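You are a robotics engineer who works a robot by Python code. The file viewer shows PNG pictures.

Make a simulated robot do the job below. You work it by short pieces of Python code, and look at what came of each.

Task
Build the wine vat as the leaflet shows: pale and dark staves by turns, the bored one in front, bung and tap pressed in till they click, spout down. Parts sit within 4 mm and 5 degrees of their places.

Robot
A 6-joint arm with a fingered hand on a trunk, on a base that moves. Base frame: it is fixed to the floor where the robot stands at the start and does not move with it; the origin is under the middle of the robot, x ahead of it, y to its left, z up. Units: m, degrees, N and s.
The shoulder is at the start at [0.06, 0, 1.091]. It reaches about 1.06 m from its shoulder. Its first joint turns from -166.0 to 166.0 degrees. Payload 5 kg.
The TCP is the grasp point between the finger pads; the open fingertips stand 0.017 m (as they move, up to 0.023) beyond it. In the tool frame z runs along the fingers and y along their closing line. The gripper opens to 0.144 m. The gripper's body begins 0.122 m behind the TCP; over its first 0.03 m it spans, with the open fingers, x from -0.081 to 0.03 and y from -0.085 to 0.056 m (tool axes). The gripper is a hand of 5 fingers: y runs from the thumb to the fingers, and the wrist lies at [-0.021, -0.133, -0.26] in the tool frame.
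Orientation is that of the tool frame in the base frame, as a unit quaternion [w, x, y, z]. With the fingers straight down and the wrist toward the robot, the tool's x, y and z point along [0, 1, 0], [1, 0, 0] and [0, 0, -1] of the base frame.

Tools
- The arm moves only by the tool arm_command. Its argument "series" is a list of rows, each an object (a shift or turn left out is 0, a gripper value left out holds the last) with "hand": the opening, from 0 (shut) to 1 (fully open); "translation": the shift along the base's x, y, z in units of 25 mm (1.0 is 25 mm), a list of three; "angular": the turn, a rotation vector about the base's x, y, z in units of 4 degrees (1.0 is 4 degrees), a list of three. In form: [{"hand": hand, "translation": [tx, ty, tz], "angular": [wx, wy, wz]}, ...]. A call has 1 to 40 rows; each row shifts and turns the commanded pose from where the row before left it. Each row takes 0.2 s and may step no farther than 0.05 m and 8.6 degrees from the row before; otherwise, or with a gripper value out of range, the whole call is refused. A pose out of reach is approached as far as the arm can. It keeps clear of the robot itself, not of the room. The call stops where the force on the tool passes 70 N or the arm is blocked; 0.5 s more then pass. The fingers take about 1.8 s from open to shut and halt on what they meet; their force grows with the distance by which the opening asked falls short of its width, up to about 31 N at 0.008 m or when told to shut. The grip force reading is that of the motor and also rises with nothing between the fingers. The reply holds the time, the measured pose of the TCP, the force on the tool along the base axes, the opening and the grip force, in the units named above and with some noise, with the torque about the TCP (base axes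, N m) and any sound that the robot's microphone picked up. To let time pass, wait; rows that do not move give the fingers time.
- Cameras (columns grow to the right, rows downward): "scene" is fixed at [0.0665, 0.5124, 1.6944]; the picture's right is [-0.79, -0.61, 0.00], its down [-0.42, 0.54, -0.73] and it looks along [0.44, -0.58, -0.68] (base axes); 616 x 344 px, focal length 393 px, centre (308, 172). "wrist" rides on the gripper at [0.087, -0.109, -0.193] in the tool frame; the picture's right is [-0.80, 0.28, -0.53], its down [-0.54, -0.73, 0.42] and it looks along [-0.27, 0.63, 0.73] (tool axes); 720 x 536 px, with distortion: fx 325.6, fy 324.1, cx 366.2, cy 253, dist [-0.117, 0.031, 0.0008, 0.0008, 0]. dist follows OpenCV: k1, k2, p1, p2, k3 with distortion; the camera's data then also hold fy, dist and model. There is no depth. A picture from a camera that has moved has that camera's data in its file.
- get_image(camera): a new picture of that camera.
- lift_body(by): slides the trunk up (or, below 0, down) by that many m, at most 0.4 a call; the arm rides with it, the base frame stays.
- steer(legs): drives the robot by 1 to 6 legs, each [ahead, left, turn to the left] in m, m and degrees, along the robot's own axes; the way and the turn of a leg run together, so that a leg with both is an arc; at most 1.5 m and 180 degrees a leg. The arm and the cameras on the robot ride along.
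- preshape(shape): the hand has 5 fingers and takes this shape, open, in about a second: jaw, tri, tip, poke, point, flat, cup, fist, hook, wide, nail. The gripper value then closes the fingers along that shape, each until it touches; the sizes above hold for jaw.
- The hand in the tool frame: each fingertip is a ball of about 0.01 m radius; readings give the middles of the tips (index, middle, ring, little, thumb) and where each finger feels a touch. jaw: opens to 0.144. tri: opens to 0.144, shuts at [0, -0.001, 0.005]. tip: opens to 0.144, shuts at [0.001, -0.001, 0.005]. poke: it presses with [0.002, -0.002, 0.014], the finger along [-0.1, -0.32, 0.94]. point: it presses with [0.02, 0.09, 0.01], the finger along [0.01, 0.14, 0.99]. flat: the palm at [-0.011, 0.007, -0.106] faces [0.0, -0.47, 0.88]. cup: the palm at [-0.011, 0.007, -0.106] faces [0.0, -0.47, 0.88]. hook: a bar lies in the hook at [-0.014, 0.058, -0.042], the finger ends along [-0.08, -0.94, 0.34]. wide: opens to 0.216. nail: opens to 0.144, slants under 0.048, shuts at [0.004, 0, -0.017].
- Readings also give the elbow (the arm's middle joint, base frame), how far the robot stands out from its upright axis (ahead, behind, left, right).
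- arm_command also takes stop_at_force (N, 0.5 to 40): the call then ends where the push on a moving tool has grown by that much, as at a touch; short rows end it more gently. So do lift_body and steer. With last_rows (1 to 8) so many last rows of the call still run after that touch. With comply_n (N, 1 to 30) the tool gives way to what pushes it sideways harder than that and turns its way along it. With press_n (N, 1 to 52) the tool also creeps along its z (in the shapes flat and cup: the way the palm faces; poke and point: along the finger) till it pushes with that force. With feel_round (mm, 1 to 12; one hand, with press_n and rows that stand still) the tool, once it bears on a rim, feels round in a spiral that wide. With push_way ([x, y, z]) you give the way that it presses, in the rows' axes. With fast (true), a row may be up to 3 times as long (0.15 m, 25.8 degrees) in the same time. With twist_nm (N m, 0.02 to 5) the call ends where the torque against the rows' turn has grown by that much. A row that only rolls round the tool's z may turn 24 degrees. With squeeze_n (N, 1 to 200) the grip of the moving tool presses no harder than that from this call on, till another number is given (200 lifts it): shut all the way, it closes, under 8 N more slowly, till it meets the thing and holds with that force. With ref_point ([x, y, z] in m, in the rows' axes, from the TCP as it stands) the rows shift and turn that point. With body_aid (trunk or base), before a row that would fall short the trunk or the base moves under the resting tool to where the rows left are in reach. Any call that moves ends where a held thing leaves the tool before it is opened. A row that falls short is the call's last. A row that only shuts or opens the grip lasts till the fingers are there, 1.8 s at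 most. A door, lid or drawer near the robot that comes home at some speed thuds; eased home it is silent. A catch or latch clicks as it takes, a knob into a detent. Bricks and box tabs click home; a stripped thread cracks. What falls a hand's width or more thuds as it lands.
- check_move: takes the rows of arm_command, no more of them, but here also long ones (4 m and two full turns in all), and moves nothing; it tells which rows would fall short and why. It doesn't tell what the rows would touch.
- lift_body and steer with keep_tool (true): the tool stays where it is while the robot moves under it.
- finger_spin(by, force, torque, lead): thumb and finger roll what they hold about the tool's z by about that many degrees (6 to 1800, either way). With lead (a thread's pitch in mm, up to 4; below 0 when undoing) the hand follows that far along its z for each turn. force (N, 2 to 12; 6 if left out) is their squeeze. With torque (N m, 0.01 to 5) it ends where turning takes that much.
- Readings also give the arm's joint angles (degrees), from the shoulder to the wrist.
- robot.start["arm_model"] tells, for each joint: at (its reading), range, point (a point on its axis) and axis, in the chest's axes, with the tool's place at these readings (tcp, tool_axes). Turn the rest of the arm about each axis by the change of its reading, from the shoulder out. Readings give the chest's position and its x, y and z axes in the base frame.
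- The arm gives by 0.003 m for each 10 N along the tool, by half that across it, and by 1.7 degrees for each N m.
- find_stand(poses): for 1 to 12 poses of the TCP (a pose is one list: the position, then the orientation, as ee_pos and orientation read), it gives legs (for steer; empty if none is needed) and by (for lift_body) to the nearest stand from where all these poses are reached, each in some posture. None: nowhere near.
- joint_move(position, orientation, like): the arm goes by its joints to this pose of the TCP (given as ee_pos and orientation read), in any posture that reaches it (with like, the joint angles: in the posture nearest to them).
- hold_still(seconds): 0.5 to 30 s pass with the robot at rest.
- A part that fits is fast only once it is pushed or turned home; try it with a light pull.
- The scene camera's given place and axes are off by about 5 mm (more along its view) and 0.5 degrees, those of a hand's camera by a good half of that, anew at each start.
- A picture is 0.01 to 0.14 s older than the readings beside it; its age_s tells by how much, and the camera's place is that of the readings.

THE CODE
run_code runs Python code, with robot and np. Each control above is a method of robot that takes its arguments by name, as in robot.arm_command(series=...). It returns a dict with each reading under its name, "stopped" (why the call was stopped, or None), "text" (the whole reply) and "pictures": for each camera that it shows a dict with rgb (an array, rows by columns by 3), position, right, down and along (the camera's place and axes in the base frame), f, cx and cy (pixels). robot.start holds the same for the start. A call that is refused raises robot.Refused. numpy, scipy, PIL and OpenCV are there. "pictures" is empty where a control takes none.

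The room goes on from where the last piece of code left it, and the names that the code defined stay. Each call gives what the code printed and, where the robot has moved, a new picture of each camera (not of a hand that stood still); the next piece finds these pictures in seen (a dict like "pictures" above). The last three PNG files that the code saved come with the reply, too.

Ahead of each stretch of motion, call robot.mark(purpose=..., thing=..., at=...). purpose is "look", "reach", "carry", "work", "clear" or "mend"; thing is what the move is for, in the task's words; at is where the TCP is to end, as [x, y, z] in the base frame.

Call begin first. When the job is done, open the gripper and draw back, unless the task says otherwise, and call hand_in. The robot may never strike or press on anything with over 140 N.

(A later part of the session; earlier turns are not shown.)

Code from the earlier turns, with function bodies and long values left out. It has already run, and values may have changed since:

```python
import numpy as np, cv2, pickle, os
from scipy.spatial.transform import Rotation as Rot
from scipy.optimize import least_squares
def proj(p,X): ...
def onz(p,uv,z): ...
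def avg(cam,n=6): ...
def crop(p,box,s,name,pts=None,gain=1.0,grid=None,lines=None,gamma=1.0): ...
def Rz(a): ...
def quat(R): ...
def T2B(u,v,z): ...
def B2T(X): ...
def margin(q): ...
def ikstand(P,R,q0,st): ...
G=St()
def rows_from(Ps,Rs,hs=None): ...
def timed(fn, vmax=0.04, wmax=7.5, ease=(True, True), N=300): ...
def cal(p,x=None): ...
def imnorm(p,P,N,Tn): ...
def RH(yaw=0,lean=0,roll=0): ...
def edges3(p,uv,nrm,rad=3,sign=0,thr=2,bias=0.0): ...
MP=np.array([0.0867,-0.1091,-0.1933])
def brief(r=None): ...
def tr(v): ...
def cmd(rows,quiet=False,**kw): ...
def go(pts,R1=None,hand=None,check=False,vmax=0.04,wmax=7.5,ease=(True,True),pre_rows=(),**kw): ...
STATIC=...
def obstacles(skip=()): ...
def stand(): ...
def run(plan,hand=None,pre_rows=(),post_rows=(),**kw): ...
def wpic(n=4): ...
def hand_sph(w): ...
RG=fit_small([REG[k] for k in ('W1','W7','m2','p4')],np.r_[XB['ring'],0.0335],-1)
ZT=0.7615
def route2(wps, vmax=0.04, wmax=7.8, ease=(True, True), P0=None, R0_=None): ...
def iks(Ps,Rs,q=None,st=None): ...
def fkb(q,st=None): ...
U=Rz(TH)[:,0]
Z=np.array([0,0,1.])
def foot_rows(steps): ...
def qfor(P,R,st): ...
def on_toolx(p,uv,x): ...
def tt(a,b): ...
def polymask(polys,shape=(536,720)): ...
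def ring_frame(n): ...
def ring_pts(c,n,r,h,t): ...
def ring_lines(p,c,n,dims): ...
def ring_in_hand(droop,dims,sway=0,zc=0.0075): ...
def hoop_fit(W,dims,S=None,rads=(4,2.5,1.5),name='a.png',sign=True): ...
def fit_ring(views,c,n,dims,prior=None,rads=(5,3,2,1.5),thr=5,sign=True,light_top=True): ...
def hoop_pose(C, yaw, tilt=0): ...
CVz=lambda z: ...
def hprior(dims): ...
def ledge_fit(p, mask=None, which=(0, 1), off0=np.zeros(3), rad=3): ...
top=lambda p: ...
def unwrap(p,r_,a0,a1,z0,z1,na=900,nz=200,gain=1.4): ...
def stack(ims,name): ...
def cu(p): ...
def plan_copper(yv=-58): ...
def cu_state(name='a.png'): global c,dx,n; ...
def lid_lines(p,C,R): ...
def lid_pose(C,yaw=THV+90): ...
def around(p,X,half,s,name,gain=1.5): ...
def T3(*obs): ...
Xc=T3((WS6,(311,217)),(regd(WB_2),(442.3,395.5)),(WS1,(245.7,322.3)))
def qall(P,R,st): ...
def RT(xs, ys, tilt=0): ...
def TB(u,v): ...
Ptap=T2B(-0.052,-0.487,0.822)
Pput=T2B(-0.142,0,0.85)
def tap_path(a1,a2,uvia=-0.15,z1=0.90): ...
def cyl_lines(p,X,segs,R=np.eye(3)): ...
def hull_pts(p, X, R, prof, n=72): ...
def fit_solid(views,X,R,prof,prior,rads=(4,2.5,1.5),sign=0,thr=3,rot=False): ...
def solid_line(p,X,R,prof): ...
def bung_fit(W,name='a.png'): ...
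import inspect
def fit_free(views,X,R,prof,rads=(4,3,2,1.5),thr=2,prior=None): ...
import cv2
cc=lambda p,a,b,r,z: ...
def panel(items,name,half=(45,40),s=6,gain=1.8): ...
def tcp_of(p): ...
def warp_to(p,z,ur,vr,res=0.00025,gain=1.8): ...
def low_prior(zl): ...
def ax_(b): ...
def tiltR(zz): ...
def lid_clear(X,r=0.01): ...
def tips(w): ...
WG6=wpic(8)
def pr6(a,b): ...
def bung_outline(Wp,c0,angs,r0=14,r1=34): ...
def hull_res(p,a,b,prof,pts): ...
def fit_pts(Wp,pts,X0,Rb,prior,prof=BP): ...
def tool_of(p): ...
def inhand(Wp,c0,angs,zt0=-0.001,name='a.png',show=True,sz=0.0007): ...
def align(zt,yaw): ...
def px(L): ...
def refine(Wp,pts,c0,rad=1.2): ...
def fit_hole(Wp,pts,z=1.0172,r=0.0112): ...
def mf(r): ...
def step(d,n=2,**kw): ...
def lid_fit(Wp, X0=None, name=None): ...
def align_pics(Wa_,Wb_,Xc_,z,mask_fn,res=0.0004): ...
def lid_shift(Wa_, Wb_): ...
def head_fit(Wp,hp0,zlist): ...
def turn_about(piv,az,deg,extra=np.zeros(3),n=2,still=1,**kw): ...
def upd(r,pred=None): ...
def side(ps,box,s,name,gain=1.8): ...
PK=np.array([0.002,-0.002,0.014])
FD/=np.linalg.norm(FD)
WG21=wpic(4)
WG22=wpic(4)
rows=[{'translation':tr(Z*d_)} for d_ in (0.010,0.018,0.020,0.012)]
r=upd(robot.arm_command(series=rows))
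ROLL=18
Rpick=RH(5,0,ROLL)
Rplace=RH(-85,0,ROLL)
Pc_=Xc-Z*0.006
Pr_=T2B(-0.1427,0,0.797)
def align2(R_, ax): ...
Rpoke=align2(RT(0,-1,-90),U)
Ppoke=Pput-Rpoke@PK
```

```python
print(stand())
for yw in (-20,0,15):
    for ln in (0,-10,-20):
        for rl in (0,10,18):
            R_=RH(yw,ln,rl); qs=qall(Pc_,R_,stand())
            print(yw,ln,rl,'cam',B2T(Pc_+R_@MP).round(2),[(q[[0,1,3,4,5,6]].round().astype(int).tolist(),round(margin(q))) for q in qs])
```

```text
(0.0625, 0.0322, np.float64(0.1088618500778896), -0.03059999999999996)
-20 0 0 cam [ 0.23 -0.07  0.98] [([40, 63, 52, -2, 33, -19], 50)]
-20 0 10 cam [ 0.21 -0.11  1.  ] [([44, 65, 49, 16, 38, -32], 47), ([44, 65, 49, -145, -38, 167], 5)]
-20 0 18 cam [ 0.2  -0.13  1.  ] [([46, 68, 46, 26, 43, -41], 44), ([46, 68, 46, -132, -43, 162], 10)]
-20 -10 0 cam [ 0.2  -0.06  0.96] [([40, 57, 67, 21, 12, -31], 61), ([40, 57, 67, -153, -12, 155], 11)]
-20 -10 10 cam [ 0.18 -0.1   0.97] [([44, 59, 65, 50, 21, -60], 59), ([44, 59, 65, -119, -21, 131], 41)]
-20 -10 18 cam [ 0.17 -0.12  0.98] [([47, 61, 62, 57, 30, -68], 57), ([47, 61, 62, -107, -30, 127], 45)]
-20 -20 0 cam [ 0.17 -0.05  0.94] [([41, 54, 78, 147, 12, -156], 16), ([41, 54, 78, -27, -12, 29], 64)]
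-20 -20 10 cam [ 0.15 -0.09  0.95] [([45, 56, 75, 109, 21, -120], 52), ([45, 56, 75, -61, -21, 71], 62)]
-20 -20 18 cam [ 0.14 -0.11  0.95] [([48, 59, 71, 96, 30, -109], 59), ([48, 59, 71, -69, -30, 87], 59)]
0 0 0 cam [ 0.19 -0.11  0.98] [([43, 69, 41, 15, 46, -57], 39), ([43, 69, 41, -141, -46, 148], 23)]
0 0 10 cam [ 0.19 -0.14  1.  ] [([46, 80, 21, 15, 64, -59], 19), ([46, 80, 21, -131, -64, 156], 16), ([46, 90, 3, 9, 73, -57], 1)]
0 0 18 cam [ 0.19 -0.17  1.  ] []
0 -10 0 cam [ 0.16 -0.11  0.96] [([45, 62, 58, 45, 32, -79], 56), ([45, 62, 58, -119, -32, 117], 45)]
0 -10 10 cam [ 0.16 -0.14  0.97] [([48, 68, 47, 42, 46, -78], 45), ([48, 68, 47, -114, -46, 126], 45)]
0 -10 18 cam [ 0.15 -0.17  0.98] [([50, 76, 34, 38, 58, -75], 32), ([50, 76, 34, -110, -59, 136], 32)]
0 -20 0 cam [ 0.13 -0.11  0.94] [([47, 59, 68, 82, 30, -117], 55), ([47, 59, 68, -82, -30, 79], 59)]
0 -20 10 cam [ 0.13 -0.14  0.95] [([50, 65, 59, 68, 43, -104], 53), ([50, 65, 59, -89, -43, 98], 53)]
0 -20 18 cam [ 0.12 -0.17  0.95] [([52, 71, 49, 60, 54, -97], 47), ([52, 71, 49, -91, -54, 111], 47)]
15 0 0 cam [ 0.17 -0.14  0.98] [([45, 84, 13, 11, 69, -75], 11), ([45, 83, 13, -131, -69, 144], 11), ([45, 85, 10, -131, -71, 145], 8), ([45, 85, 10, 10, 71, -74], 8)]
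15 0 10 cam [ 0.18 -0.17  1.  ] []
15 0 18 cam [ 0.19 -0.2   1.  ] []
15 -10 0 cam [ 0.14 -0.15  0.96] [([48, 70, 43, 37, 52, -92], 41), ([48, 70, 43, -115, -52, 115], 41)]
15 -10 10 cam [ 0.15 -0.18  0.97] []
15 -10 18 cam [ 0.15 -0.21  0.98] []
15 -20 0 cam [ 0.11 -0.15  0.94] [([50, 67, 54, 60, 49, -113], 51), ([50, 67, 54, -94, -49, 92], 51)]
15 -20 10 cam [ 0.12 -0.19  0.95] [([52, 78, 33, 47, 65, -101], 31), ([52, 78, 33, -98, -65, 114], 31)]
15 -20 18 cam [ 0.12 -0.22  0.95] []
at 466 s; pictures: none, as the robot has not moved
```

```python
AM=robot.start['arm_model']; print(AM if len(str(AM))<2500 else str(AM)[:2500])
for su,sv in ((-0.70,-0.15),(-0.72,-0.20),(-0.70,-0.22),(-0.74,-0.15),(-0.68,-0.28)):
    st=(*TB(su,sv),0.1,0.08); q0=[q for q in qall(Ptap,RT(0,-1),st) if q[5]<0][0]
    res=[]
    for a1,a2 in ((-75,-90),(-45,-80),(-30,-60),(-10,-40),(-2,-10)):
        Ps,Rs,_=tap_path(a1,a2); Q=iks(Ps,Rs,q0.copy(),st); res.append((round(min(margin(q[:7]) for q in Q)),round(Q[:,7].max(),1)))
    print(su,sv,res)
```

```text
{'at': [104.42, 7.83, 0.0, 101.95, 5.52, 99.28, -143.69], 'range': [[-164.0, 164.0], [-84.0, 118.0], [0.0, 0.0], [2.0, 147.0], [-164.0, 164.0], [-164.0, 164.0], [-172.0, 172.0]], 'point': [[0.0605, 0.0008, -0.1714], [0.0606, 0.0009, 0.0002], [0.0571, -0.013, 0.1054], [0.0392, -0.083, 0.3454], [0.0051, -0.2155, 0.3379], [-0.0604, -0.4698, 0.2438], [-0.0183, -0.4699, 0.1878]], 'axis': [[-0.0006, -0.0008, -1.0], [0.9685, -0.2491, -0.0003], [0.0, 0.0, 0.0], [0.9685, -0.2491, -0.0003], [-0.2346, -0.9116, -0.3375], [0.7104, -0.6979, -0.0908], [0.6013, -0.0006, -0.799]], 'slides': [False, False, False, False, False, False, False], 'tcp': [0.0728, -0.4487, -0.0165], 'tool_axes': [[0.0001, 1.0, -0.0007], [1.0, -0.0001, -0.0006], [-0.0006, -0.0007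, -1.0]]}
-0.7 -0.15 [(11, np.float64(0.1)), (3, np.float64(0.1)), (-2, np.float64(0.1)), (-1, np.float64(0.1)), (4, np.float64(0.1))]
-0.72 -0.2 [(13, np.float64(0.1)), (5, np.float64(0.1)), (3, np.float64(0.1)), (5, np.float64(0.1)), (12, np.float64(0.1))]
-0.7 -0.22 [(11, np.float64(0.1)), (3, np.float64(0.1)), (1, np.float64(0.1)), (4, np.float64(0.1)), (11, np.float64(0.1))]
-0.74 -0.15 [(15, np.float64(0.1)), (8, np.float64(0.1)), (3, np.float64(0.1)), (5, np.float64(0.1)), (10, np.float64(0.1))]
-0.68 -0.28 [(7, np.float64(0.1)), (2, np.float64(0.1)), (2, np.float64(0.1)), (6, np.float64(0.1)), (15, np.float64(0.1))]
at 466 s; pictures: none, as the robot has not moved
```

```python
AT=np.array(AM['at']); PT=np.array(AM['point']); AX=np.array(AM['axis'])
def links(q,st):
    Rm=np.eye(3); t=np.zeros(3); pts=[]
    for i in range(7):
        pts.append(Rm@PT[i]+t)
        if i==2: continue
        Ri=Rot.from_rotvec(AX[i]/np.linalg.norm(AX[i])*np.radians(q[i]-AT[i])).as_matrix()
        t=t+Rm@(PT[i]-Ri@PT[i]); Rm=Rm@Ri
    pts.append(Rm@np.array(AM['tcp'])+t)
    return np.array(pts)@Rz(st[2]).T+np.array([st[0],st[1],1.0904+st[3]])
def body_clear(q,st,tree,lab,w=0.04,extra=None):
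    L=links(q,st); P_,R_=fkb(q,st)
    S_=[np.r_[L[3]*(1-f)+L[5]*f,0.062] for f in np.linspace(0,1,8)]+[np.r_[L[5]*(1-f)+L[6]*f,0.055] for f in (0.5,1)]
    S_+=[np.r_[P_+R_@np.array(c),r_] for c,r_ in (((-0.025,-0.04,-0.15),0.055),((-0.025,-0.01,-0.11),0.052))]
    S_=np.array(S_); d,j=tree.query(S_[:,:3]); d=d-S_[:,3]
    dc,jc=tree.query(P_+R_@MP)
    H=hand_sph(w); dh,jh=tree.query(P_+H[:,:3]@R_.T); dh=dh-H[:,3]
    return 'arm %d(%s) cam %d(%s) hand %d(%s) zmin %.3f'%(d.min()*1e3,lab[j[d.argmin()]],dc*1e3,lab[jc],dh.min()*1e3,lab[jh[dh.argmin()]],min((S_[:,2]-S_[:,3]).min(),((P_+H[:,:3]@R_.T)[:,2]-H[:,3]).min()))
def audit2(Ps,Rs,q=None,st=None,w=0.04,skip=(),every=2):
    st=st or stand(); tree,lab=obstacles(skip); Q=iks(Ps,Rs,q,st)
    for i in list(range(0,len(Ps)-1,every))+[len(Ps)-1]: print(i,B2T(Ps[i]).round(3),Q[i,[0,1,3,4,5,6]].round().astype(int),'m',round(margin(Q[i,:7])),'e',round(Q[i,7],1),body_clear(Q[i,:7],st,tree,lab,w))
    print('max dq',np.abs(np.diff(Q[:,:7],axis=0)).max(0).round()); return Q
print(list(STATIC), B2T(links(np.array(G.r['joint angles']),stand())[-1]))
Rpick=RH(-20,0,10)
Phov=Xc+Z*0.045
plan=route2([(T2B(0.05,-0.09,1.09),None),(T2B(0.20,-0.19,1.00),Rpick),(T2B(0.29,-0.193,0.90),Rpick),(Phov,Rpick)])
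Q=audit2(plan[0],plan[1],w=0.08)
```

```text
['leaf', 'rack', 'tap', 'base', 'lid'] [-0.0031  0.0027  1.0827]
0 [-0.004  0.002  1.083] [ 11 -15 129 -82  60  88] m 18 e 0.0 arm 92(lid) cam 242(lid) hand 21(lid) zmin 1.052
2 [ 0.014 -0.035  1.088] [ 21 -14 126 -73  47  79] m 21 e 0.0 arm 99(lid) cam 232(lid) hand 35(lid) zmin 1.059
4 [ 0.058 -0.099  1.089] [ 36  -5 115 -39  30  41] m 32 e 0.0 arm 116(lid) cam 233(lid) hand 35(lid) zmin 1.065
6 [ 0.113 -0.148  1.065] [ 45  11  98   1  34 -11] m 49 e 0.0 arm 131(lid) cam 221(lid) hand 60(lid) zmin 1.046
8 [ 0.171 -0.181  1.024] [ 48  28  78  11  46 -33] m 69 e 0.0 arm 158(lid) cam 199(lid) hand 103(lid) zmin 1.009
10 [ 0.231 -0.193  0.975] [ 46  42  64  10  48 -34] m 62 e 0.0 arm 137(leaf) cam 181(lid) hand 114(leaf) zmin 0.960
12 [ 0.283 -0.193  0.917] [ 44  54  51   9  48 -30] m 49 e 0.0 arm 113(leaf) cam 136(leaf) hand 94(leaf) zmin 0.902
14 [ 0.298 -0.193  0.854] [ 44  60  49  11  43 -30] m 47 e 0.0 arm 74(lid) cam 89(leaf) hand 73(rack) zmin 0.839
15 [ 0.298 -0.193  0.842] [ 44  61  49  12  42 -31] m 47 e 0.0 arm 67(lid) cam 83(leaf) hand 65(rack) zmin 0.828
max dq [ 8.  9.  0. 10. 24. 11. 29.]
at 466 s; pictures: none, as the robot has not moved
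```

```python
robot.mark(purpose='reach',thing='cup',at=[float(x) for x in Xc-Z*0.006])
r=upd(robot.preshape(shape='tri'),(G.P,G.R)); assert not r['stopped']
plan=route2([(T2B(0.05,-0.09,1.09),None),(T2B(0.20,-0.19,1.00),Rpick),(T2B(0.29,-0.193,0.90),Rpick),(Phov,Rpick)],vmax=0.035,wmax=6)
r=run(plan,hand=0.080/0.144); assert not r['stopped']
G.yaw=-20; print(r['fingertips'])
WU0=wpic(8); SU0=avg('scene',8)
CP=[(0.0275,0),(0.025,-0.036)]
uv=proj(cal(WU0),Xc[None])[0].astype(int)
crop(WU0,(uv[0]-70,uv[1]-60,uv[0]+70,uv[1]+70),7,'a.png',gain=2,gamma=.75,lines=[solid_line(WU0,Xc,np.eye(3),CP),cc(WU0,Xc,np.eye(3),0.0275,0)])
```

```text
t 471.2 stop None T [ 0.2993 -0.1932  0.8427] F [-0.2, -0.4, 0.1]  M [0.0, -0.01, -0.01] w 0.0792 ff 0.1 q [43, 61, 0, 48, 12, 42, -30]
   err mm [ 1.  -0.6  0.2] deg [-0.04 -0.04  0.02] rows 17
[[0.0132, 0.0503, 0.0064], [-0.0136, 0.05, 0.005], [-0.0361, -0.0104, -0.0778], [-0.0519, -0.0118, -0.0879], [-0.0003, -0.0506, 0.0041]]
at 471 s; pictures: scene, wrist, a.png
```

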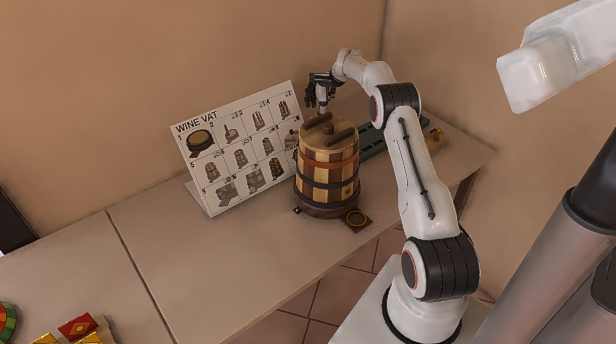

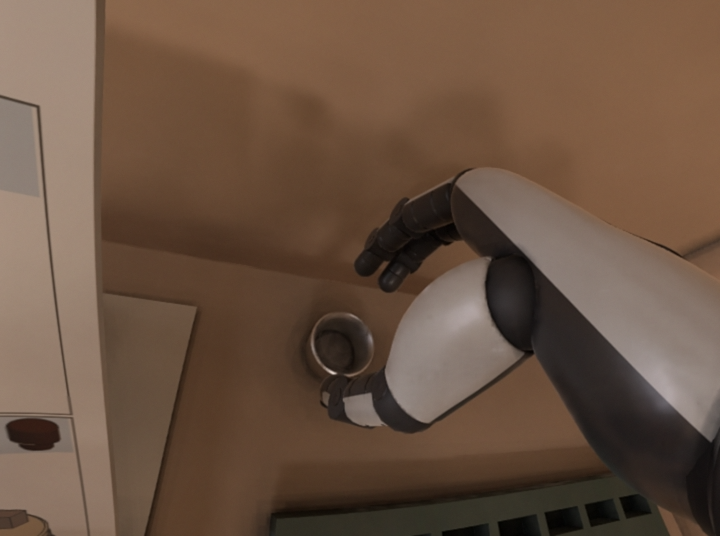

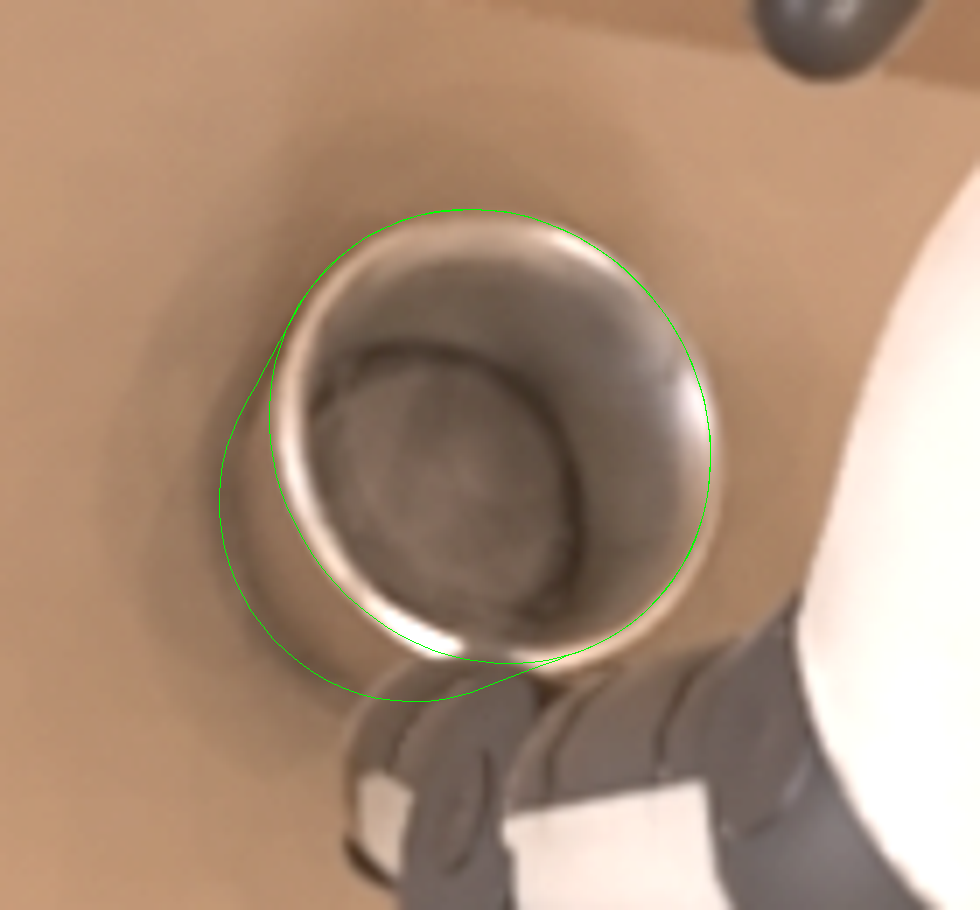

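```python
def rim_fit(Wp,X0,r0,Rn=np.eye(3),angs=np.arange(0,360,6.),free=(0,1,3),mask=None,sign=-1):
    x=np.r_[X0,r0]; q=cal(Wp); t=np.radians(angs); N=np.c_[np.cos(t),np.sin(t),0*t]@Rn.T; Tn=np.c_[-np.sin(t),np.cos(t),0*t]@Rn.T; free=list(free)
    for rad in (3,2,1.5):
        uv,n=imnorm(q,x[:3]+N*x[3],N,Tn); e,ok,g=edges3(Wp,uv,n,rad=rad,sign=sign,thr=2)
        if mask is not None: ii=uv.round().astype(int); ok&=mask[ii[:,1],ii[:,0]]==0
        def f(y):
            xx=x.copy(); xx[free]=y; return ((proj(q,xx[:3]+N*xx[3])-e)*n).sum(1)[ok]
        s=least_squares(f,x[free],x_scale=.001,loss='soft_l1',f_scale=0.3); x[free]=s.x
    return x,np.sqrt(np.mean(s.fun**2)),e[ok]
mku=np.zeros(WU0['rgb'].shape[:2],np.uint8); cv2.circle(mku,(338,392),22,1,-1)
xr,rms,e=rim_fit(WU0,Xc,0.028,mask=mku); print(B2T(xr[:3]).round(4),xr[3].round(4),rms,len(e))
print('wall',[B2T(onz(cal(WU0),np.array(p_),ZT)).round(3) for p_ in ((110,243),(250,266),(375,287))])
crop(WU0,(uv[0]-70,uv[1]-60,uv[0]+70,uv[1]+70),7,'a.png',gain=2,gamma=.75,pts=e,lines=[cc(WU0,xr[:3],np.eye(3),xr[3],0),cc(WU0,xr[:3],np.eye(3),0.0235,-0.036)])
```

```text
[ 0.2974 -0.1942  0.7975] 0.0276 0.30414048408168004 53
wall [array([0.373, 0.011, 0.761]), array([ 0.375, -0.112,  0.761]), array([ 0.374, -0.243,  0.761])]
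at 471 s; pictures: a.png
```

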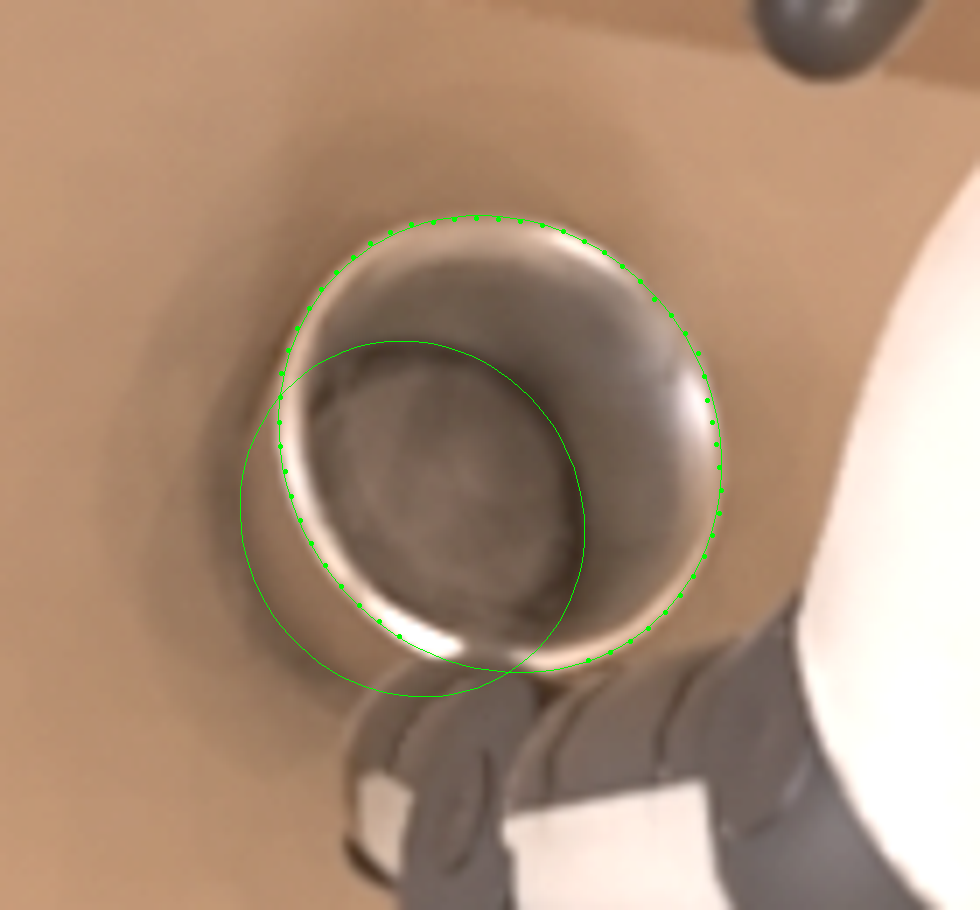

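```python
Xcup=xr[:3].copy()
Pg=Xcup-Z*0.010-Rpick@np.array([0.001,0.0012,0.005])
robot.mark(purpose='reach',thing='cup',at=[float(x) for x in Pg])
r=go([Pg],R1=Rpick,hand=0.072/0.144,vmax=0.015,stop_at_force=None) if False else go([Pg],R1=Rpick,hand=0.072/0.144,vmax=0.014)
assert not r['stopped'] and np.linalg.norm(r['contact_force'])<4
r=cmd([{'hand':0.0}],squeeze_n=12); print(r['touch'],r['fingertips'])
WU1=wpic(8)
mku=np.zeros(WU0['rgb'].shape[:2],np.uint8); cv2.fillPoly(mku,[np.array([[322,372],[332,356],[350,355],[375,352],[388,335],[420,300],[420,420],[322,420]])],1)
xr1,rms,e=rim_fit(WU1,Xcup,0.0276,mask=mku,free=(0,1,2)); print(B2T(xr1[:3]).round(4),rms,len(e))
crop(WU1,(285,255,425,385),7,'a.png',gain=2,gamma=.75,pts=e,lines=[cc(WU1,xr1[:3],np.eye(3),xr1[3],0),cc(WU1,xr1[:3],np.eye(3),0.0235,-0.036)])
```

```text
t 472.8 stop None T [ 0.2955 -0.1957  0.7917] F [0.3, 0.1, 0.5]  M [-0.01, 0.03, -0.03] w 0.071 ff 0.0 q [44, 64, 0, 50, 16, 38, -33]
   err mm [-0.2 -0.1 -0.6] deg [0.04 0.03 0.04] rows 6
t 474.7 stop None T [ 0.2955 -0.1956  0.7912] F [-0.4, 0.1, 0.2] [-0.03, -0.17, -0.01] M [0.01, 0.01, -0.01] w 0.0467 ff 12.3 q [44, 64, 0, 50, 16, 37, -33]
   err mm [ 0.   0.  -0.5] deg [0.02 0.02 0.02] rows 1
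[[0.0101, 0.0255, 0.0044], [-0.0082, 0.0257, 0.0046], None, None, [-0.0011, -0.0257, 0.0028]] [[0.0133, 0.0333, 0.0067], [-0.0135, 0.0332, 0.0047], [-0.0352, -0.0083, -0.0853], [-0.0512, -0.01, -0.094], [0.0, -0.0354, 0.0039]]
[ 0.2968 -0.1943  0.7958] 0.36600356154029584 42
at 475 s; pictures: scene, wrist, a.png
```

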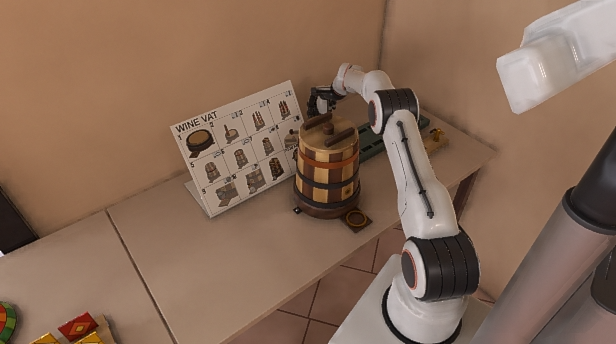

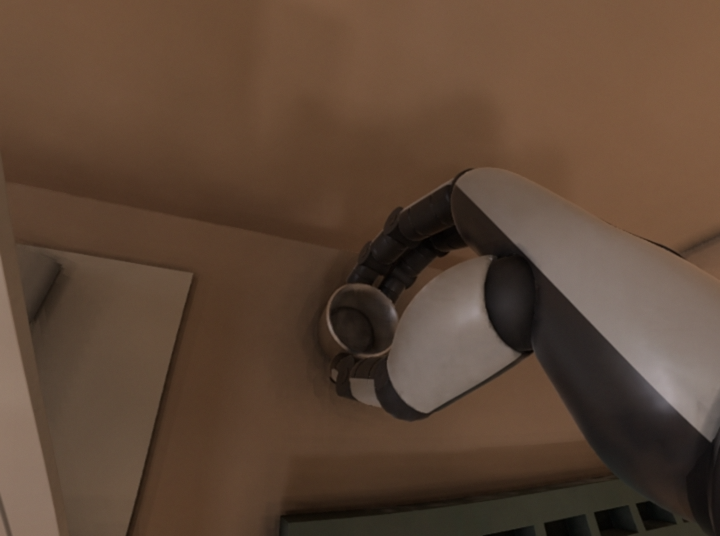

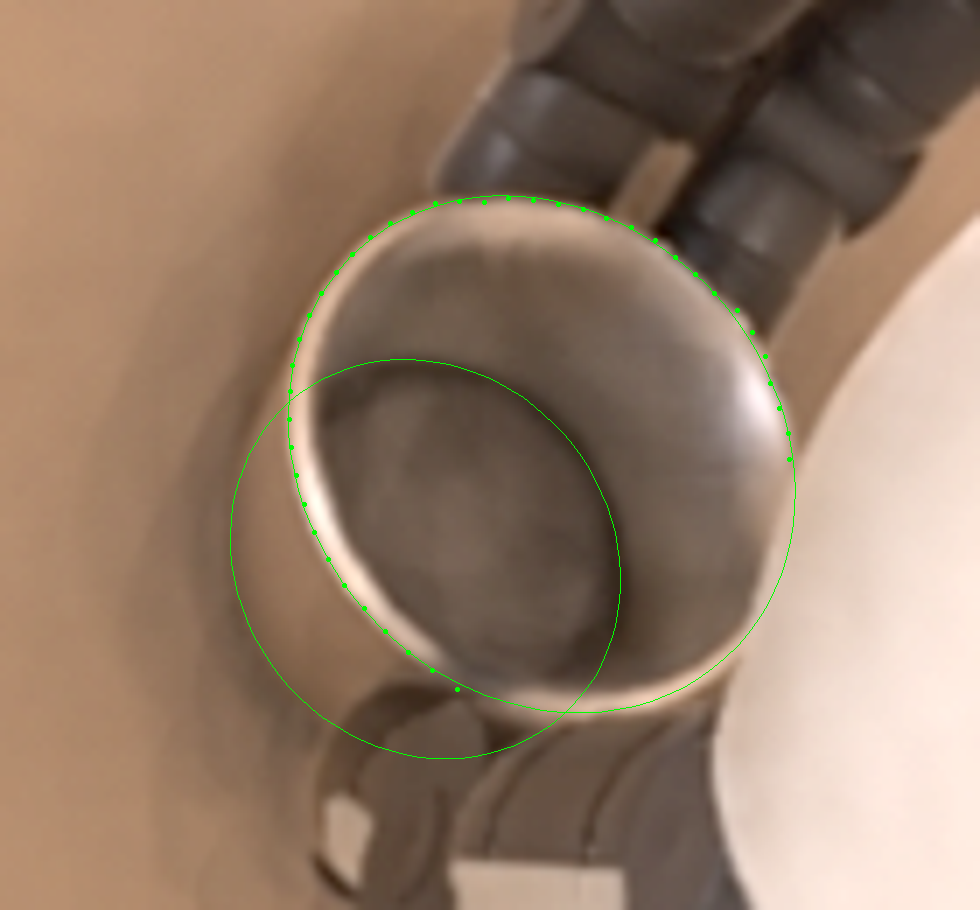

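```python
G.cc=G.R.T@(T2B(0.2970,-0.1943,0.7966)-G.P); G.cz=G.R.T@Z; print((G.cc*1e3).round(1),G.cz.round(3))
ST=(*TB(-0.74,-0.17),0.11,0.08)
q0=np.array(G.r['joint angles'])
Rplace=RH(-85,0,10)
Phr=T2B(-0.150,0,0.855)
qs=qall(Phr,Rplace,ST); print([q.round() for q in qs])
def jline2(q0,q1,st,n=12,w=0.05,skip=()):
    tree,lab=obstacles(skip)
    for f in np.linspace(0,1,n+1):
        q=q0*(1-f)+q1*f; P_,R_=fkb(q,st); print(round(f,2),B2T(P_).round(3),'tilt',round(np.degrees(np.arccos(np.clip((R_@G.cz)[2],-1,1)))),body_clear(q,st,tree,lab,w))
for q1 in qs: print(q1.round()); jline2(q0,q1,ST)
```

```text
[ 2.7  1.  -5. ] [ 0.174 -0.001 -0.985]
[array([-17.,  40.,   0., 103., -64.,  67., 135.]), array([-17.,  40.,   0., 103., 153., -67.,  -9.])]
[-17.  40.   0. 103. -64.  67. 135.]
0.0 [ 0.101 -0.489  0.903] tilt 0 arm 140(tap) cam 274(tap) hand 89(tap) zmin 0.888
0.08 [ 0.098 -0.41   0.887] tilt 8 arm 126(tap) cam 276(lid) hand 81(rack) zmin 0.869
0.17 [ 0.086 -0.337  0.874] tilt 15 arm 113(tap) cam 221(lid) hand 64(rack) zmin 0.851
0.25 [ 0.068 -0.271  0.862] tilt 20 arm 120(tap) cam 168(lid) hand 49(rack) zmin 0.836
0.33 [ 0.046 -0.213  0.852] tilt 25 arm 111(rack) cam 119(lid) hand 36(rack) zmin 0.824
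0.42 [ 0.019 -0.163  0.844] tilt 27 arm 72(lid) cam 75(lid) hand 26(rack) zmin 0.814
0.5 [-0.009 -0.12   0.836] tilt 28 arm 23(lid) cam 33(lid) hand -7(k3) zmin 0.806
0.58 [-0.038 -0.086  0.831] tilt 27 arm -11(k3) cam 15(lid) hand -23(k2) zmin 0.802
0.67 [-0.065 -0.06   0.829] tilt 25 arm -30(k2) cam 25(lid) hand -24(k1) zmin 0.802
0.75 [-0.091 -0.039  0.829] tilt 21 arm -25(k1) cam 22(lid) hand -23(k0) zmin 0.805
0.83 [-0.114 -0.024  0.834] tilt 15 arm -2(k1) cam 20(lid) hand 2(k0) zmin 0.813
0.92 [-0.134 -0.011  0.842] tilt 8 arm 23(k0) cam 45(lid) hand 23(base) zmin 0.825
1.0 [-0.15  -0.     0.855] tilt 0 arm 52(k0) cam 85(lid) hand 41(base) zmin 0.840
[-17.  40.   0. 103. 153. -67.  -9.]
0.0 [ 0.101 -0.489  0.903] tilt 0 arm 140(tap) cam 274(tap) hand 89(tap) zmin 0.888
0.08 [ 0.149 -0.417  0.918] tilt 8 arm 165(tap) cam 280(lid) hand 113(rack) zmin 0.901
0.17 [ 0.183 -0.349  0.932] tilt 14 arm 183(rack) cam 233(lid) hand 126(rack) zmin 0.913
0.25 [ 0.205 -0.288  0.944] tilt 19 arm 188(rack) cam 194(lid) hand 137(rack) zmin 0.924
0.33 [ 0.213 -0.233  0.95 ] tilt 23 arm 146(lid) cam 163(lid) hand 139(leaf) zmin 0.931
0.42 [ 0.21  -0.185  0.95 ] tilt 26 arm 93(lid) cam 132(lid) hand 92(leaf) zmin 0.932
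0.5 [ 0.194 -0.143  0.944] tilt 27 arm 45(lid) cam 110(lid) hand 61(leaf) zmin 0.927
0.58 [ 0.165 -0.107  0.932] tilt 26 arm 6(lid) cam 99(lid) hand 21(k-8) zmin 0.917
0.67 [ 0.124 -0.076  0.915] tilt 23 arm -42(lid) cam 88(lid) hand -25(k-8) zmin 0.902
0.75 [ 0.071 -0.05   0.897] tilt 19 arm -53(lid) cam 79(lid) hand -12(k4) zmin 0.882
0.83 [ 0.006 -0.028  0.879] tilt 14 arm -52(k1) cam 67(lid) hand -11(k1) zmin 0.863
0.92 [-0.068 -0.011  0.864] tilt 7 arm -14(k0) cam 62(lid) hand -14(k-1) zmin 0.848
1.0 [-0.15  -0.     0.855] tilt 0 arm 52(k0) cam 85(lid) hand 41(base) zmin 0.840
at 475 s; pictures: none, as the robot has not moved
```

```python
tree,lab=obstacles()
def clear_num(q,st,w=0.05):
    L=links(q,st); P_,R_=fkb(q,st)
    S_=[np.r_[L[3]*(1-f)+L[5]*f,0.062] for f in np.linspace(0,1,6)]+[np.r_[L[6],0.055]]+[np.r_[P_+R_@np.array(c),r_] for c,r_ in (((-0.025,-0.04,-0.15),0.055),((-0.025,-0.01,-0.11),0.052),(MP,0.035),((0,0,0.01),0.05))]
    S_=np.array(S_); d=tree.query(S_[:,:3])[0]-S_[:,3]; return d.min(),P_,R_
res=[]
qe=[q for q in qs if q[5]<0][0]
for u_ in (-0.2,-0.27):
  for v_ in (-0.4,-0.3,-0.2):
    for z_ in (0.9,0.96):
      for yw in (-20,-45,-70,-85):
        for ln in (0,-15,-30):
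          for rl in (10,):
            Pm=T2B(u_,v_,z_); Rm=RH(yw,ln,rl)
            Ps,Rs,_=route2([(T2B(-0.21,-0.05,0.88),None),(Phr,Rplace)],P0=Pm,R0_=Rm)
            Q=iks(Ps[::-1],Rs[::-1],qe.copy(),ST)[::-1]
            if Q[:,7].max()>1: continue
            mg=min(margin(q[:7]) for q in Q); j5=Q[:,5].max(); qm=Q[0,:7]
            if mg<6 or j5>-10: continue
            cs=[clear_num(q0*(1-f)+qm*f,ST) for f in np.linspace(0,1,9)]
            c=min(x[0] for x in cs); PP=np.array([x[1] for x in cs]); ln_=np.linalg.norm(np.diff(PP,axis=0),axis=1).sum()+np.linalg.norm(np.diff(Ps,axis=0),axis=1).sum()
            tl=max(np.degrees(np.arccos(np.clip((x[2]@G.cz)[2],-1,1))) for x in cs)
            res.append((round(ln_,3),round(c,3),round(mg),round(j5),round(tl),(u_,v_,z_,yw,ln,rl),qm.round().astype(int).tolist()))
print(len(res))
for x in sorted([x for x in res if x[1]>0.04])[:25]: print(x)
```

```text
48
(np.float64(0.733), np.float64(0.056), 7, -24, 8, (-0.2, -0.2, 0.9, -45, 0, 10), [15, 14, 0, 140, 75, -24, -19])
(np.float64(0.787), np.float64(0.056), 11, -33, 13, (-0.2, -0.3, 0.9, -70, 0, 10), [21, 18, 0, 134, 102, -33, -26])
(np.float64(0.79), np.float64(0.056), 7, -22, 12, (-0.2, -0.2, 0.96, -45, 0, 10), [15, 4, 0, 139, 103, -22, -50])
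(np.float64(0.806), np.float64(0.056), 11, -41, 17, (-0.2, -0.2, 0.9, -70, 0, 10), [6, 18, 0, 133, 116, -41, -21])
(np.float64(0.811), np.float64(0.055), 10, -54, 15, (-0.2, -0.3, 0.9, -70, -15, 10), [13, 23, 0, 137, 93, -54, 1])
(np.float64(0.822), np.float64(0.056), 11, -44, 18, (-0.2, -0.3, 0.9, -85, 0, 10), [18, 21, 0, 129, 121, -44, -23])
(np.float64(0.83), np.float64(0.056), 7, -43, 15, (-0.2, -0.4, 0.96, -70, -15, 10), [29, 14, 0, 136, 84, -43, -14])
(np.float64(0.834), np.float64(0.056), 11, -52, 21, (-0.2, -0.2, 0.9, -85, 0, 10), [4, 22, 0, 127, 133, -52, -17])
(np.float64(0.834), np.float64(0.056), 11, -35, 16, (-0.2, -0.3, 0.96, -70, 0, 10), [21, 9, 0, 133, 119, -35, -43])
(np.float64(0.843), np.float64(0.056), 9, -52, 16, (-0.2, -0.3, 0.96, -70, -15, 10), [13, 13, 0, 138, 102, -52, -12])
(np.float64(0.847), np.float64(0.056), 10, -26, 14, (-0.2, -0.4, 0.96, -70, 0, 10), [36, 12, 0, 129, 112, -26, -54])
(np.float64(0.851), np.float64(0.056), 11, -62, 18, (-0.2, -0.3, 0.9, -85, -15, 10), [9, 27, 0, 129, 116, -62, -2])
(np.float64(0.851), np.float64(0.056), 11, -45, 19, (-0.2, -0.2, 0.96, -70, 0, 10), [6, 9, 0, 133, 128, -45, -34])
(np.float64(0.861), np.float64(0.056), 8, -67, 30, (-0.2, -0.3, 0.96, -70, -30, 10), [5, 22, 0, 139, 101, -74, 9])
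(np.float64(0.866), np.float64(0.056), 11, -48, 20, (-0.2, -0.3, 0.96, -85, 0, 10), [18, 13, 0, 128, 132, -48, -34])
(np.float64(0.873), np.float64(0.048), 11, -62, 19, (-0.2, -0.2, 0.96, -70, -15, 10), [-3, 15, 0, 135, 118, -62, -10])
(np.float64(0.876), np.float64(0.056), 11, -57, 23, (-0.2, -0.2, 0.96, -85, 0, 10), [4, 14, 0, 127, 141, -57, -25])
(np.float64(0.879), np.float64(0.056), 11, -55, 17, (-0.2, -0.4, 0.96, -85, -15, 10), [23, 18, 0, 129, 109, -55, -16])
(np.float64(0.881), np.float64(0.056), 11, -64, 20, (-0.2, -0.3, 0.96, -85, -15, 10), [9, 18, 0, 129, 123, -64, -11])
(np.float64(0.884), np.float64(0.056), 11, -40, 18, (-0.2, -0.4, 0.96, -85, 0, 10), [31, 15, 0, 125, 125, -40, -44])
(np.float64(0.887), np.float64(0.047), 11, -67, 30, (-0.2, -0.4, 0.96, -85, -30, 10), [16, 26, 0, 130, 107, -75, 4])
(np.float64(0.895), np.float64(0.056), 11, -67, 30, (-0.2, -0.3, 0.96, -85, -30, 10), [2, 27, 0, 128, 123, -82, 6])
(np.float64(0.896), np.float64(0.056), 11, -67, 23, (-0.2, -0.2, 0.96, -85, -15, 10), [-5, 21, 0, 125, 137, -73, -6])
(np.float64(0.908), np.float64(0.055), 8, -51, 20, (-0.27, -0.2, 0.9, -85, 0, 10), [1, 15, 0, 139, 130, -51, -10])
(np.float64(0.92), np.float64(0.056), 7, -62, 16, (-0.27, -0.3, 0.9, -85, -15, 10), [8, 21, 0, 140, 113, -62, 5])
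at 475 s; pictures: none, as the robot has not moved
```

```python
qm=np.array([21,18,0,134,102,-33,-26.]); jline2(q0,qm,ST,n=8)
robot.mark(purpose='carry',thing='cup',at=[float(x) for x in T2B(-0.1427,0,0.797)])
r=upd(robot.lift_body(by=0.11)); brief(); assert not r['stopped']
st=stand(); d=Rz(-st[2])@np.array([ST[0]-st[0],ST[1]-st[1],0]); print(d)
r=upd(robot.steer(legs=[[float(d[0]),float(d[1]),0.0]])); brief(); print(stand(),B2T(np.r_[stand()[:2],0]),r['touch'])
```

```text
0.0 [ 0.101 -0.489  0.903] tilt 0 arm 140(tap) cam 274(tap) hand 89(tap) zmin 0.888
0.12 [ 0.114 -0.44   0.917] tilt 5 arm 150(tap) cam 293(tap) hand 108(tap) zmin 0.901
0.25 [ 0.114 -0.398  0.929] tilt 9 arm 153(tap) cam 265(lid) hand 122(tap) zmin 0.912
0.38 [ 0.099 -0.364  0.935] tilt 12 arm 150(tap) cam 236(lid) hand 131(rack) zmin 0.919
0.5 [ 0.07  -0.338  0.936] tilt 13 arm 146(tap) cam 211(lid) hand 133(rack) zmin 0.920
0.62 [ 0.025 -0.318  0.931] tilt 12 arm 148(tap) cam 191(lid) hand 125(tap) zmin 0.916
0.75 [-0.036 -0.306  0.921] tilt 10 arm 150(tap) cam 179(lid) hand 110(tap) zmin 0.907
0.88 [-0.113 -0.298  0.909] tilt 5 arm 168(tap) cam 178(lid) hand 106(tap) zmin 0.895
1.0 [-0.204 -0.296  0.897] tilt 1 arm 212(tap) cam 196(lid) hand 145(tap) zmin 0.882
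t 476.6 stop None T [ 0.2945 -0.195   0.8999] F [-1.3, -0.1, -0.9]  M [0.02, 0.0, 0.01] w 0.0463 ff 11.8 q [44, 64, 0, 50, 16, 38, -33]
[-0.2642 -0.2337  0.    ]
t 479.2 stop None T [ 0.1034 -0.4823  0.9008] F [-0.2, 0.3, -0.7]  M [0.02, -0.02, 0.01] w 0.0463 ff 11.4 q [44, 64, 0, 50, 15, 38, -33]
(-0.1975, -0.2027, np.float64(0.38960529564671487), 0.07879999999999998) [-0.7381 -0.1687  0.    ] [[0.0101, 0.0257, 0.004], [-0.0078, 0.0253, 0.0053], None, None, [-0.0013, -0.0259, 0.0023]]
at 479 s; pictures: scene, wrist
```

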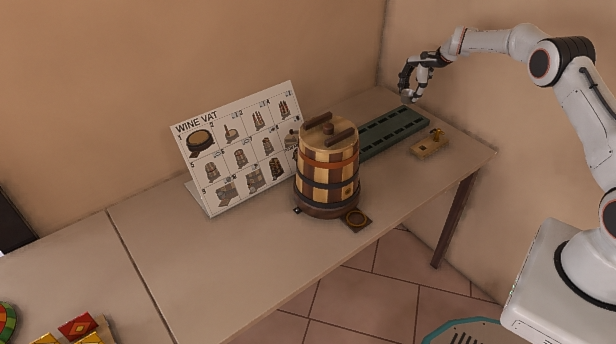

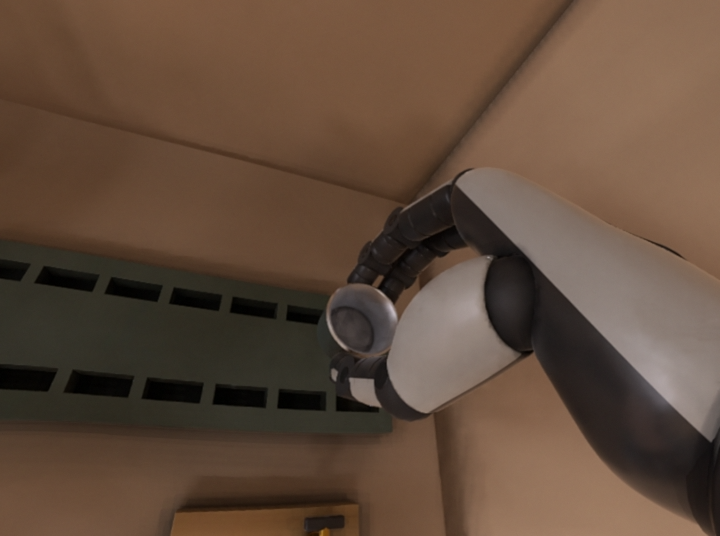

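```python
Pm=T2B(-0.2,-0.3,0.9); Rm=RH(-70,0,10)
qm2,e=ikstand(Pm,Rm,qm.copy(),stand()); print(qm2.round(),e)
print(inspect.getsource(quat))
r=upd(robot.joint_move(position=[float(x) for x in Pm],orientation=[float(x) for x in quat(Rm)],like=[float(x) for x in qm2]),(Pm,Rm)); brief(); assert not r['stopped']
G.yaw=-70
WU2=wpic(8); SU2=avg('scene',8)
Phr=T2B(-0.148,0,0.835)
plan=route2([(T2B(-0.205,-0.10,0.885),None),(T2B(-0.17,-0.015,0.86),Rplace),(Phr,Rplace)],vmax=0.035)
Q=audit2(plan[0],plan[1],w=0.05,every=1)
```

```text
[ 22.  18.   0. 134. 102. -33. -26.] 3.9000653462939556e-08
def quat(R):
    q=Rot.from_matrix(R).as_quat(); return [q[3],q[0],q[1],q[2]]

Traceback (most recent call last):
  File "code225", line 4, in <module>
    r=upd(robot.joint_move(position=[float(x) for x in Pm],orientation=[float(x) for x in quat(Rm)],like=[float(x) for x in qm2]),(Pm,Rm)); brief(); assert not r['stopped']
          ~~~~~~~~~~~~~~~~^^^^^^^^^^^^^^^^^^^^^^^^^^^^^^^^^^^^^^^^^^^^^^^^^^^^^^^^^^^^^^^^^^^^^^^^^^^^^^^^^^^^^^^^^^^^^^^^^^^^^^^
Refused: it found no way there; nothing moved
at 479 s; pictures: scene, wrist
```

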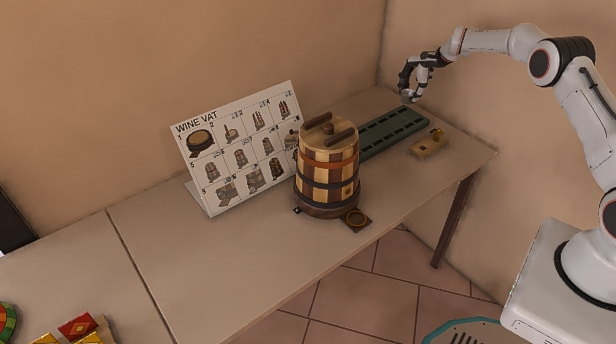

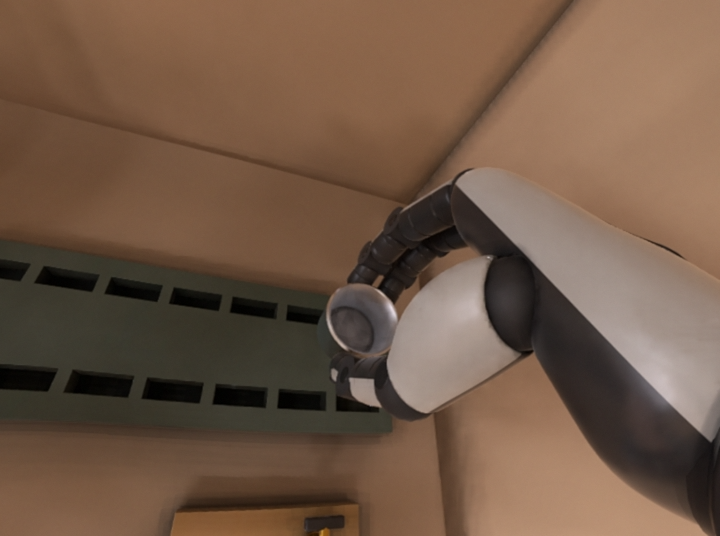

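```python
def jrows(qa,qb,n,st=None):
    st=st or stand(); Pa,Ra=fkb(qa,st); dP=G.P-Pa; dR=G.R@Ra.T
    Ps=[];Rs=[]
    for f in np.linspace(0,1,n+1):
        P_,R_=fkb(qa*(1-f)+qb*f,st); Ps.append(P_+dP*(1-f)); Rs.append(Rot.from_rotvec(Rot.from_matrix(dR).as_rotvec()*(1-f)).as_matrix()@R_)
    return Ps,Rs
qa=np.array(G.r['joint angles'])
Ps,Rs=jrows(qa,qm2,14)
print(robot.check_move(series=rows_from(Ps,Rs))['text'])
Ps2,Rs2,_=route2([(T2B(-0.205,-0.10,0.885),None),(T2B(-0.17,-0.015,0.86),Rplace),(T2B(-0.1427,0,0.797),Rplace)],P0=Ps[-1],R0_=Rs[-1])
print(robot.check_move(series=rows_from(list(Ps)+list(Ps2[1:]),list(Rs)+list(Rs2[1:])))['text'])
print(iks(Ps,Rs).round())
print([q.round() for q in qall(Pm,Rm,stand())])
c=robot.check_move(series=rows_from(Ps,Rs)); print(c.keys())
```

```text
every row is in reach
fingertips at the last pose, as now bent (base frame): [[0.307, -0.498, 0.896], [0.281, -0.5, 0.893], [0.238, -0.465, 0.985], [0.22, -0.465, 0.989], [0.287, -0.432, 0.896]]
every row is in reach
fingertips at the last pose, as now bent (base frame): [[0.43, -0.226, 0.793], [0.404, -0.221, 0.79], [0.372, -0.175, 0.882], [0.354, -0.171, 0.886], [0.428, -0.157, 0.793]]
[[ 44.  64.   0.  50.  16.  38. -33.   0.]
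 [ 42.  61.   0.  56.  22.  33. -32.   0.]
 [ 41.  58.   0.  62.  28.  28. -32.   0.]
 [ 39.  54.   0.  68.  34.  23. -31.   0.]
 [ 37.  51.   0.  74.  40.  18. -31.   0.]
 [ 36.  48.   0.  80.  47.  12. -31.   0.]
 [ 34.  44.   0.  86.  53.   7. -31.   0.]
 [ 33.  41.   0.  92.  61.   2. -31.   0.]
 [ 31.  38.   0.  98.  63.  -3. -27.   0.]
 [ 30.  34.   0. 104.  70.  -8. -28.   0.]
 [ 28.  31.   0. 110.  77. -13. -27.   0.]
 [ 27.  28.   0. 116.  83. -18. -27.   0.]
 [ 25.  24.   0. 122.  89. -23. -27.   0.]
 [ 24.  21.   0. 128.  95. -28. -26.   0.]
 [ 22.  18.   0. 134. 102. -33. -26.   0.]]
[array([ 22.,  18.,   0., 134., -95.,  33., 138.]), array([ 22.,  18.,   0., 134., 102., -33., -26.])]
dict_keys(['stopped', 'text', 'every row is in reach', 'fingertips at the last pose, as now bent (base frame)', 'pictures'])
at 479 s; pictures: scene, wrist
```

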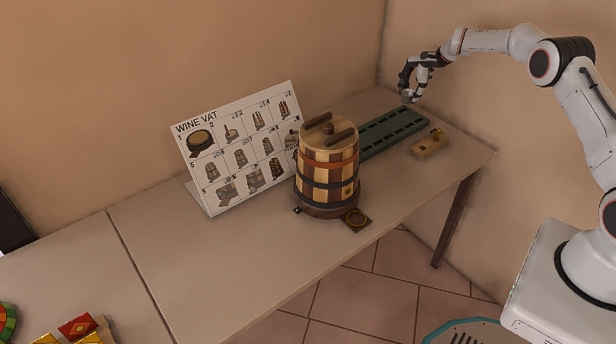

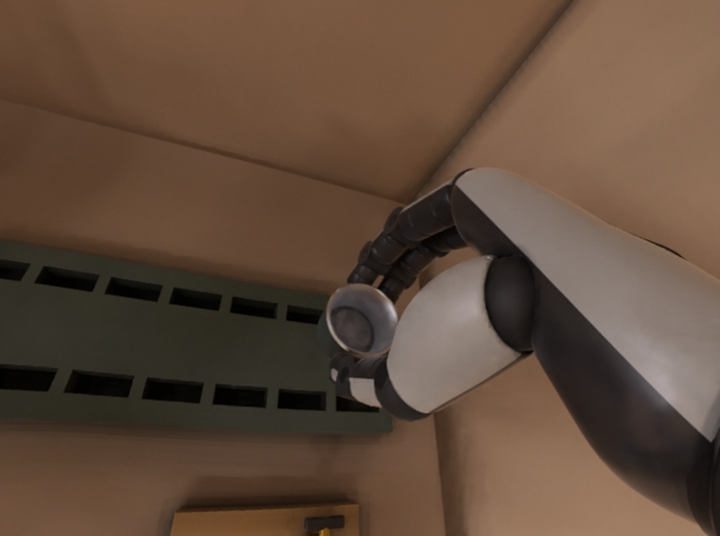

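```python
Phr=T2B(-0.148,0,0.835)
Psf,Rsf=jrows(qa,qm2,40)
Ps2,Rs2,_=route2([(T2B(-0.235,-0.20,0.893),None),(T2B(-0.205,-0.08,0.878),None),(T2B(-0.165,-0.012,0.856),Rplace),(Phr,Rplace)],P0=Psf[-1],R0_=Rsf[-1],vmax=0.012,ease=(False,False))
PP=np.array(list(Psf)+list(Ps2[1:])); RR=Rot.from_matrix(np.array(list(Rsf)+list(Rs2[1:])))
from scipy.spatial.transform import Slerp
dd=np.r_[0,np.cumsum(np.linalg.norm(np.diff(PP,axis=0),axis=1))]; dd/=dd[-1]
sl=Slerp(dd,RR); fn=lambda s:(np.array([np.interp(s,dd,PP[:,j]) for j in range(3)]),sl(np.clip(s,0,1)).as_matrix())
Pc3,Rc3,_=timed(fn,0.035,6,(True,True))
Q=audit2(Pc3,Rc3,w=0.05,every=3)
rows=rows_from(Pc3,Rc3); print(len(rows))
ex_P=[Pc3[-1],T2B(-0.2,-0.25,0.9),Ptap+Z*0.05]; ex_R=[Rc3[-1],RH(-90,0,5),RT(0,-1)]
Pt_,Rt_,_=tap_path(-75,-90); idx=list(range(2,len(Pt_),3))
ex_P+=[Pt_[i] for i in idx]; ex_R+=[Rt_[i] for i in idx]
rows2=rows+rows_from(ex_P,ex_R); print(len(rows2))
print(robot.check_move(series=rows2[:40])['text'])
```

```text
0 [ 0.103 -0.482  0.901] [ 44  64  50  16  38 -33] m 48 e 0.0 arm 140(tap) cam 274(tap) hand 90(tap) zmin 0.886
3 [ 0.117 -0.416  0.922] [ 40  56  65  31  25 -32] m 62 e 0.1 arm 153(tap) cam 279(lid) hand 115(tap) zmin 0.906
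6 [ 0.07  -0.336  0.938] [ 33  41  93  62   2 -32] m 54 e 0.0 arm 148(tap) cam 210(lid) hand 134(rack) zmin 0.921
9 [-0.029 -0.309  0.925] [ 28  30 112  79 -15 -27] m 35 e 0.0 arm 151(tap) cam 182(lid) hand 110(tap) zmin 0.910
12 [-0.132 -0.301  0.909] [ 24  22 126  94 -26 -26] m 21 e 0.0 arm 176(tap) cam 184(lid) hand 108(tap) zmin 0.894
15 [-0.214 -0.268  0.898] [ 17  16 136 106 -36 -22] m 11 e 0.0 arm 229(lid) cam 186(lid) hand 170(tap) zmin 0.884
18 [-0.236 -0.167  0.89 ] [ -1  18 136 125 -48 -13] m 11 e 0.0 arm 188(lid) cam 153(lid) hand 168(k1) zmin 0.875
21 [-0.201 -0.071  0.876] [-12  28 121 142 -58  -9] m 22 e 0.0 arm 115(k1) cam 109(lid) hand 102(k1) zmin 0.861
24 [-0.154 -0.003  0.843] [-17  41 104 151 -65  -8] m 13 e 0.0 arm 55(k0) cam 79(lid) hand 42(base) zmin 0.828
25 [-0.148 -0.     0.835] [-16  43 103 151 -65  -8] m 13 e 0.0 arm 50(k0) cam 75(lid) hand 34(base) zmin 0.820
max dq [ 6.  5.  0.  9. 12.  8.  5.]
25
35
every row is in reach
fingertips at the last pose, as now bent (base frame): [[0.385, -0.215, 0.863], [0.384, -0.214, 0.837], [0.299, -0.151, 0.814], [0.293, -0.148, 0.797], [0.4, -0.149, 0.85]]
at 479 s; pictures: scene, wrist
```

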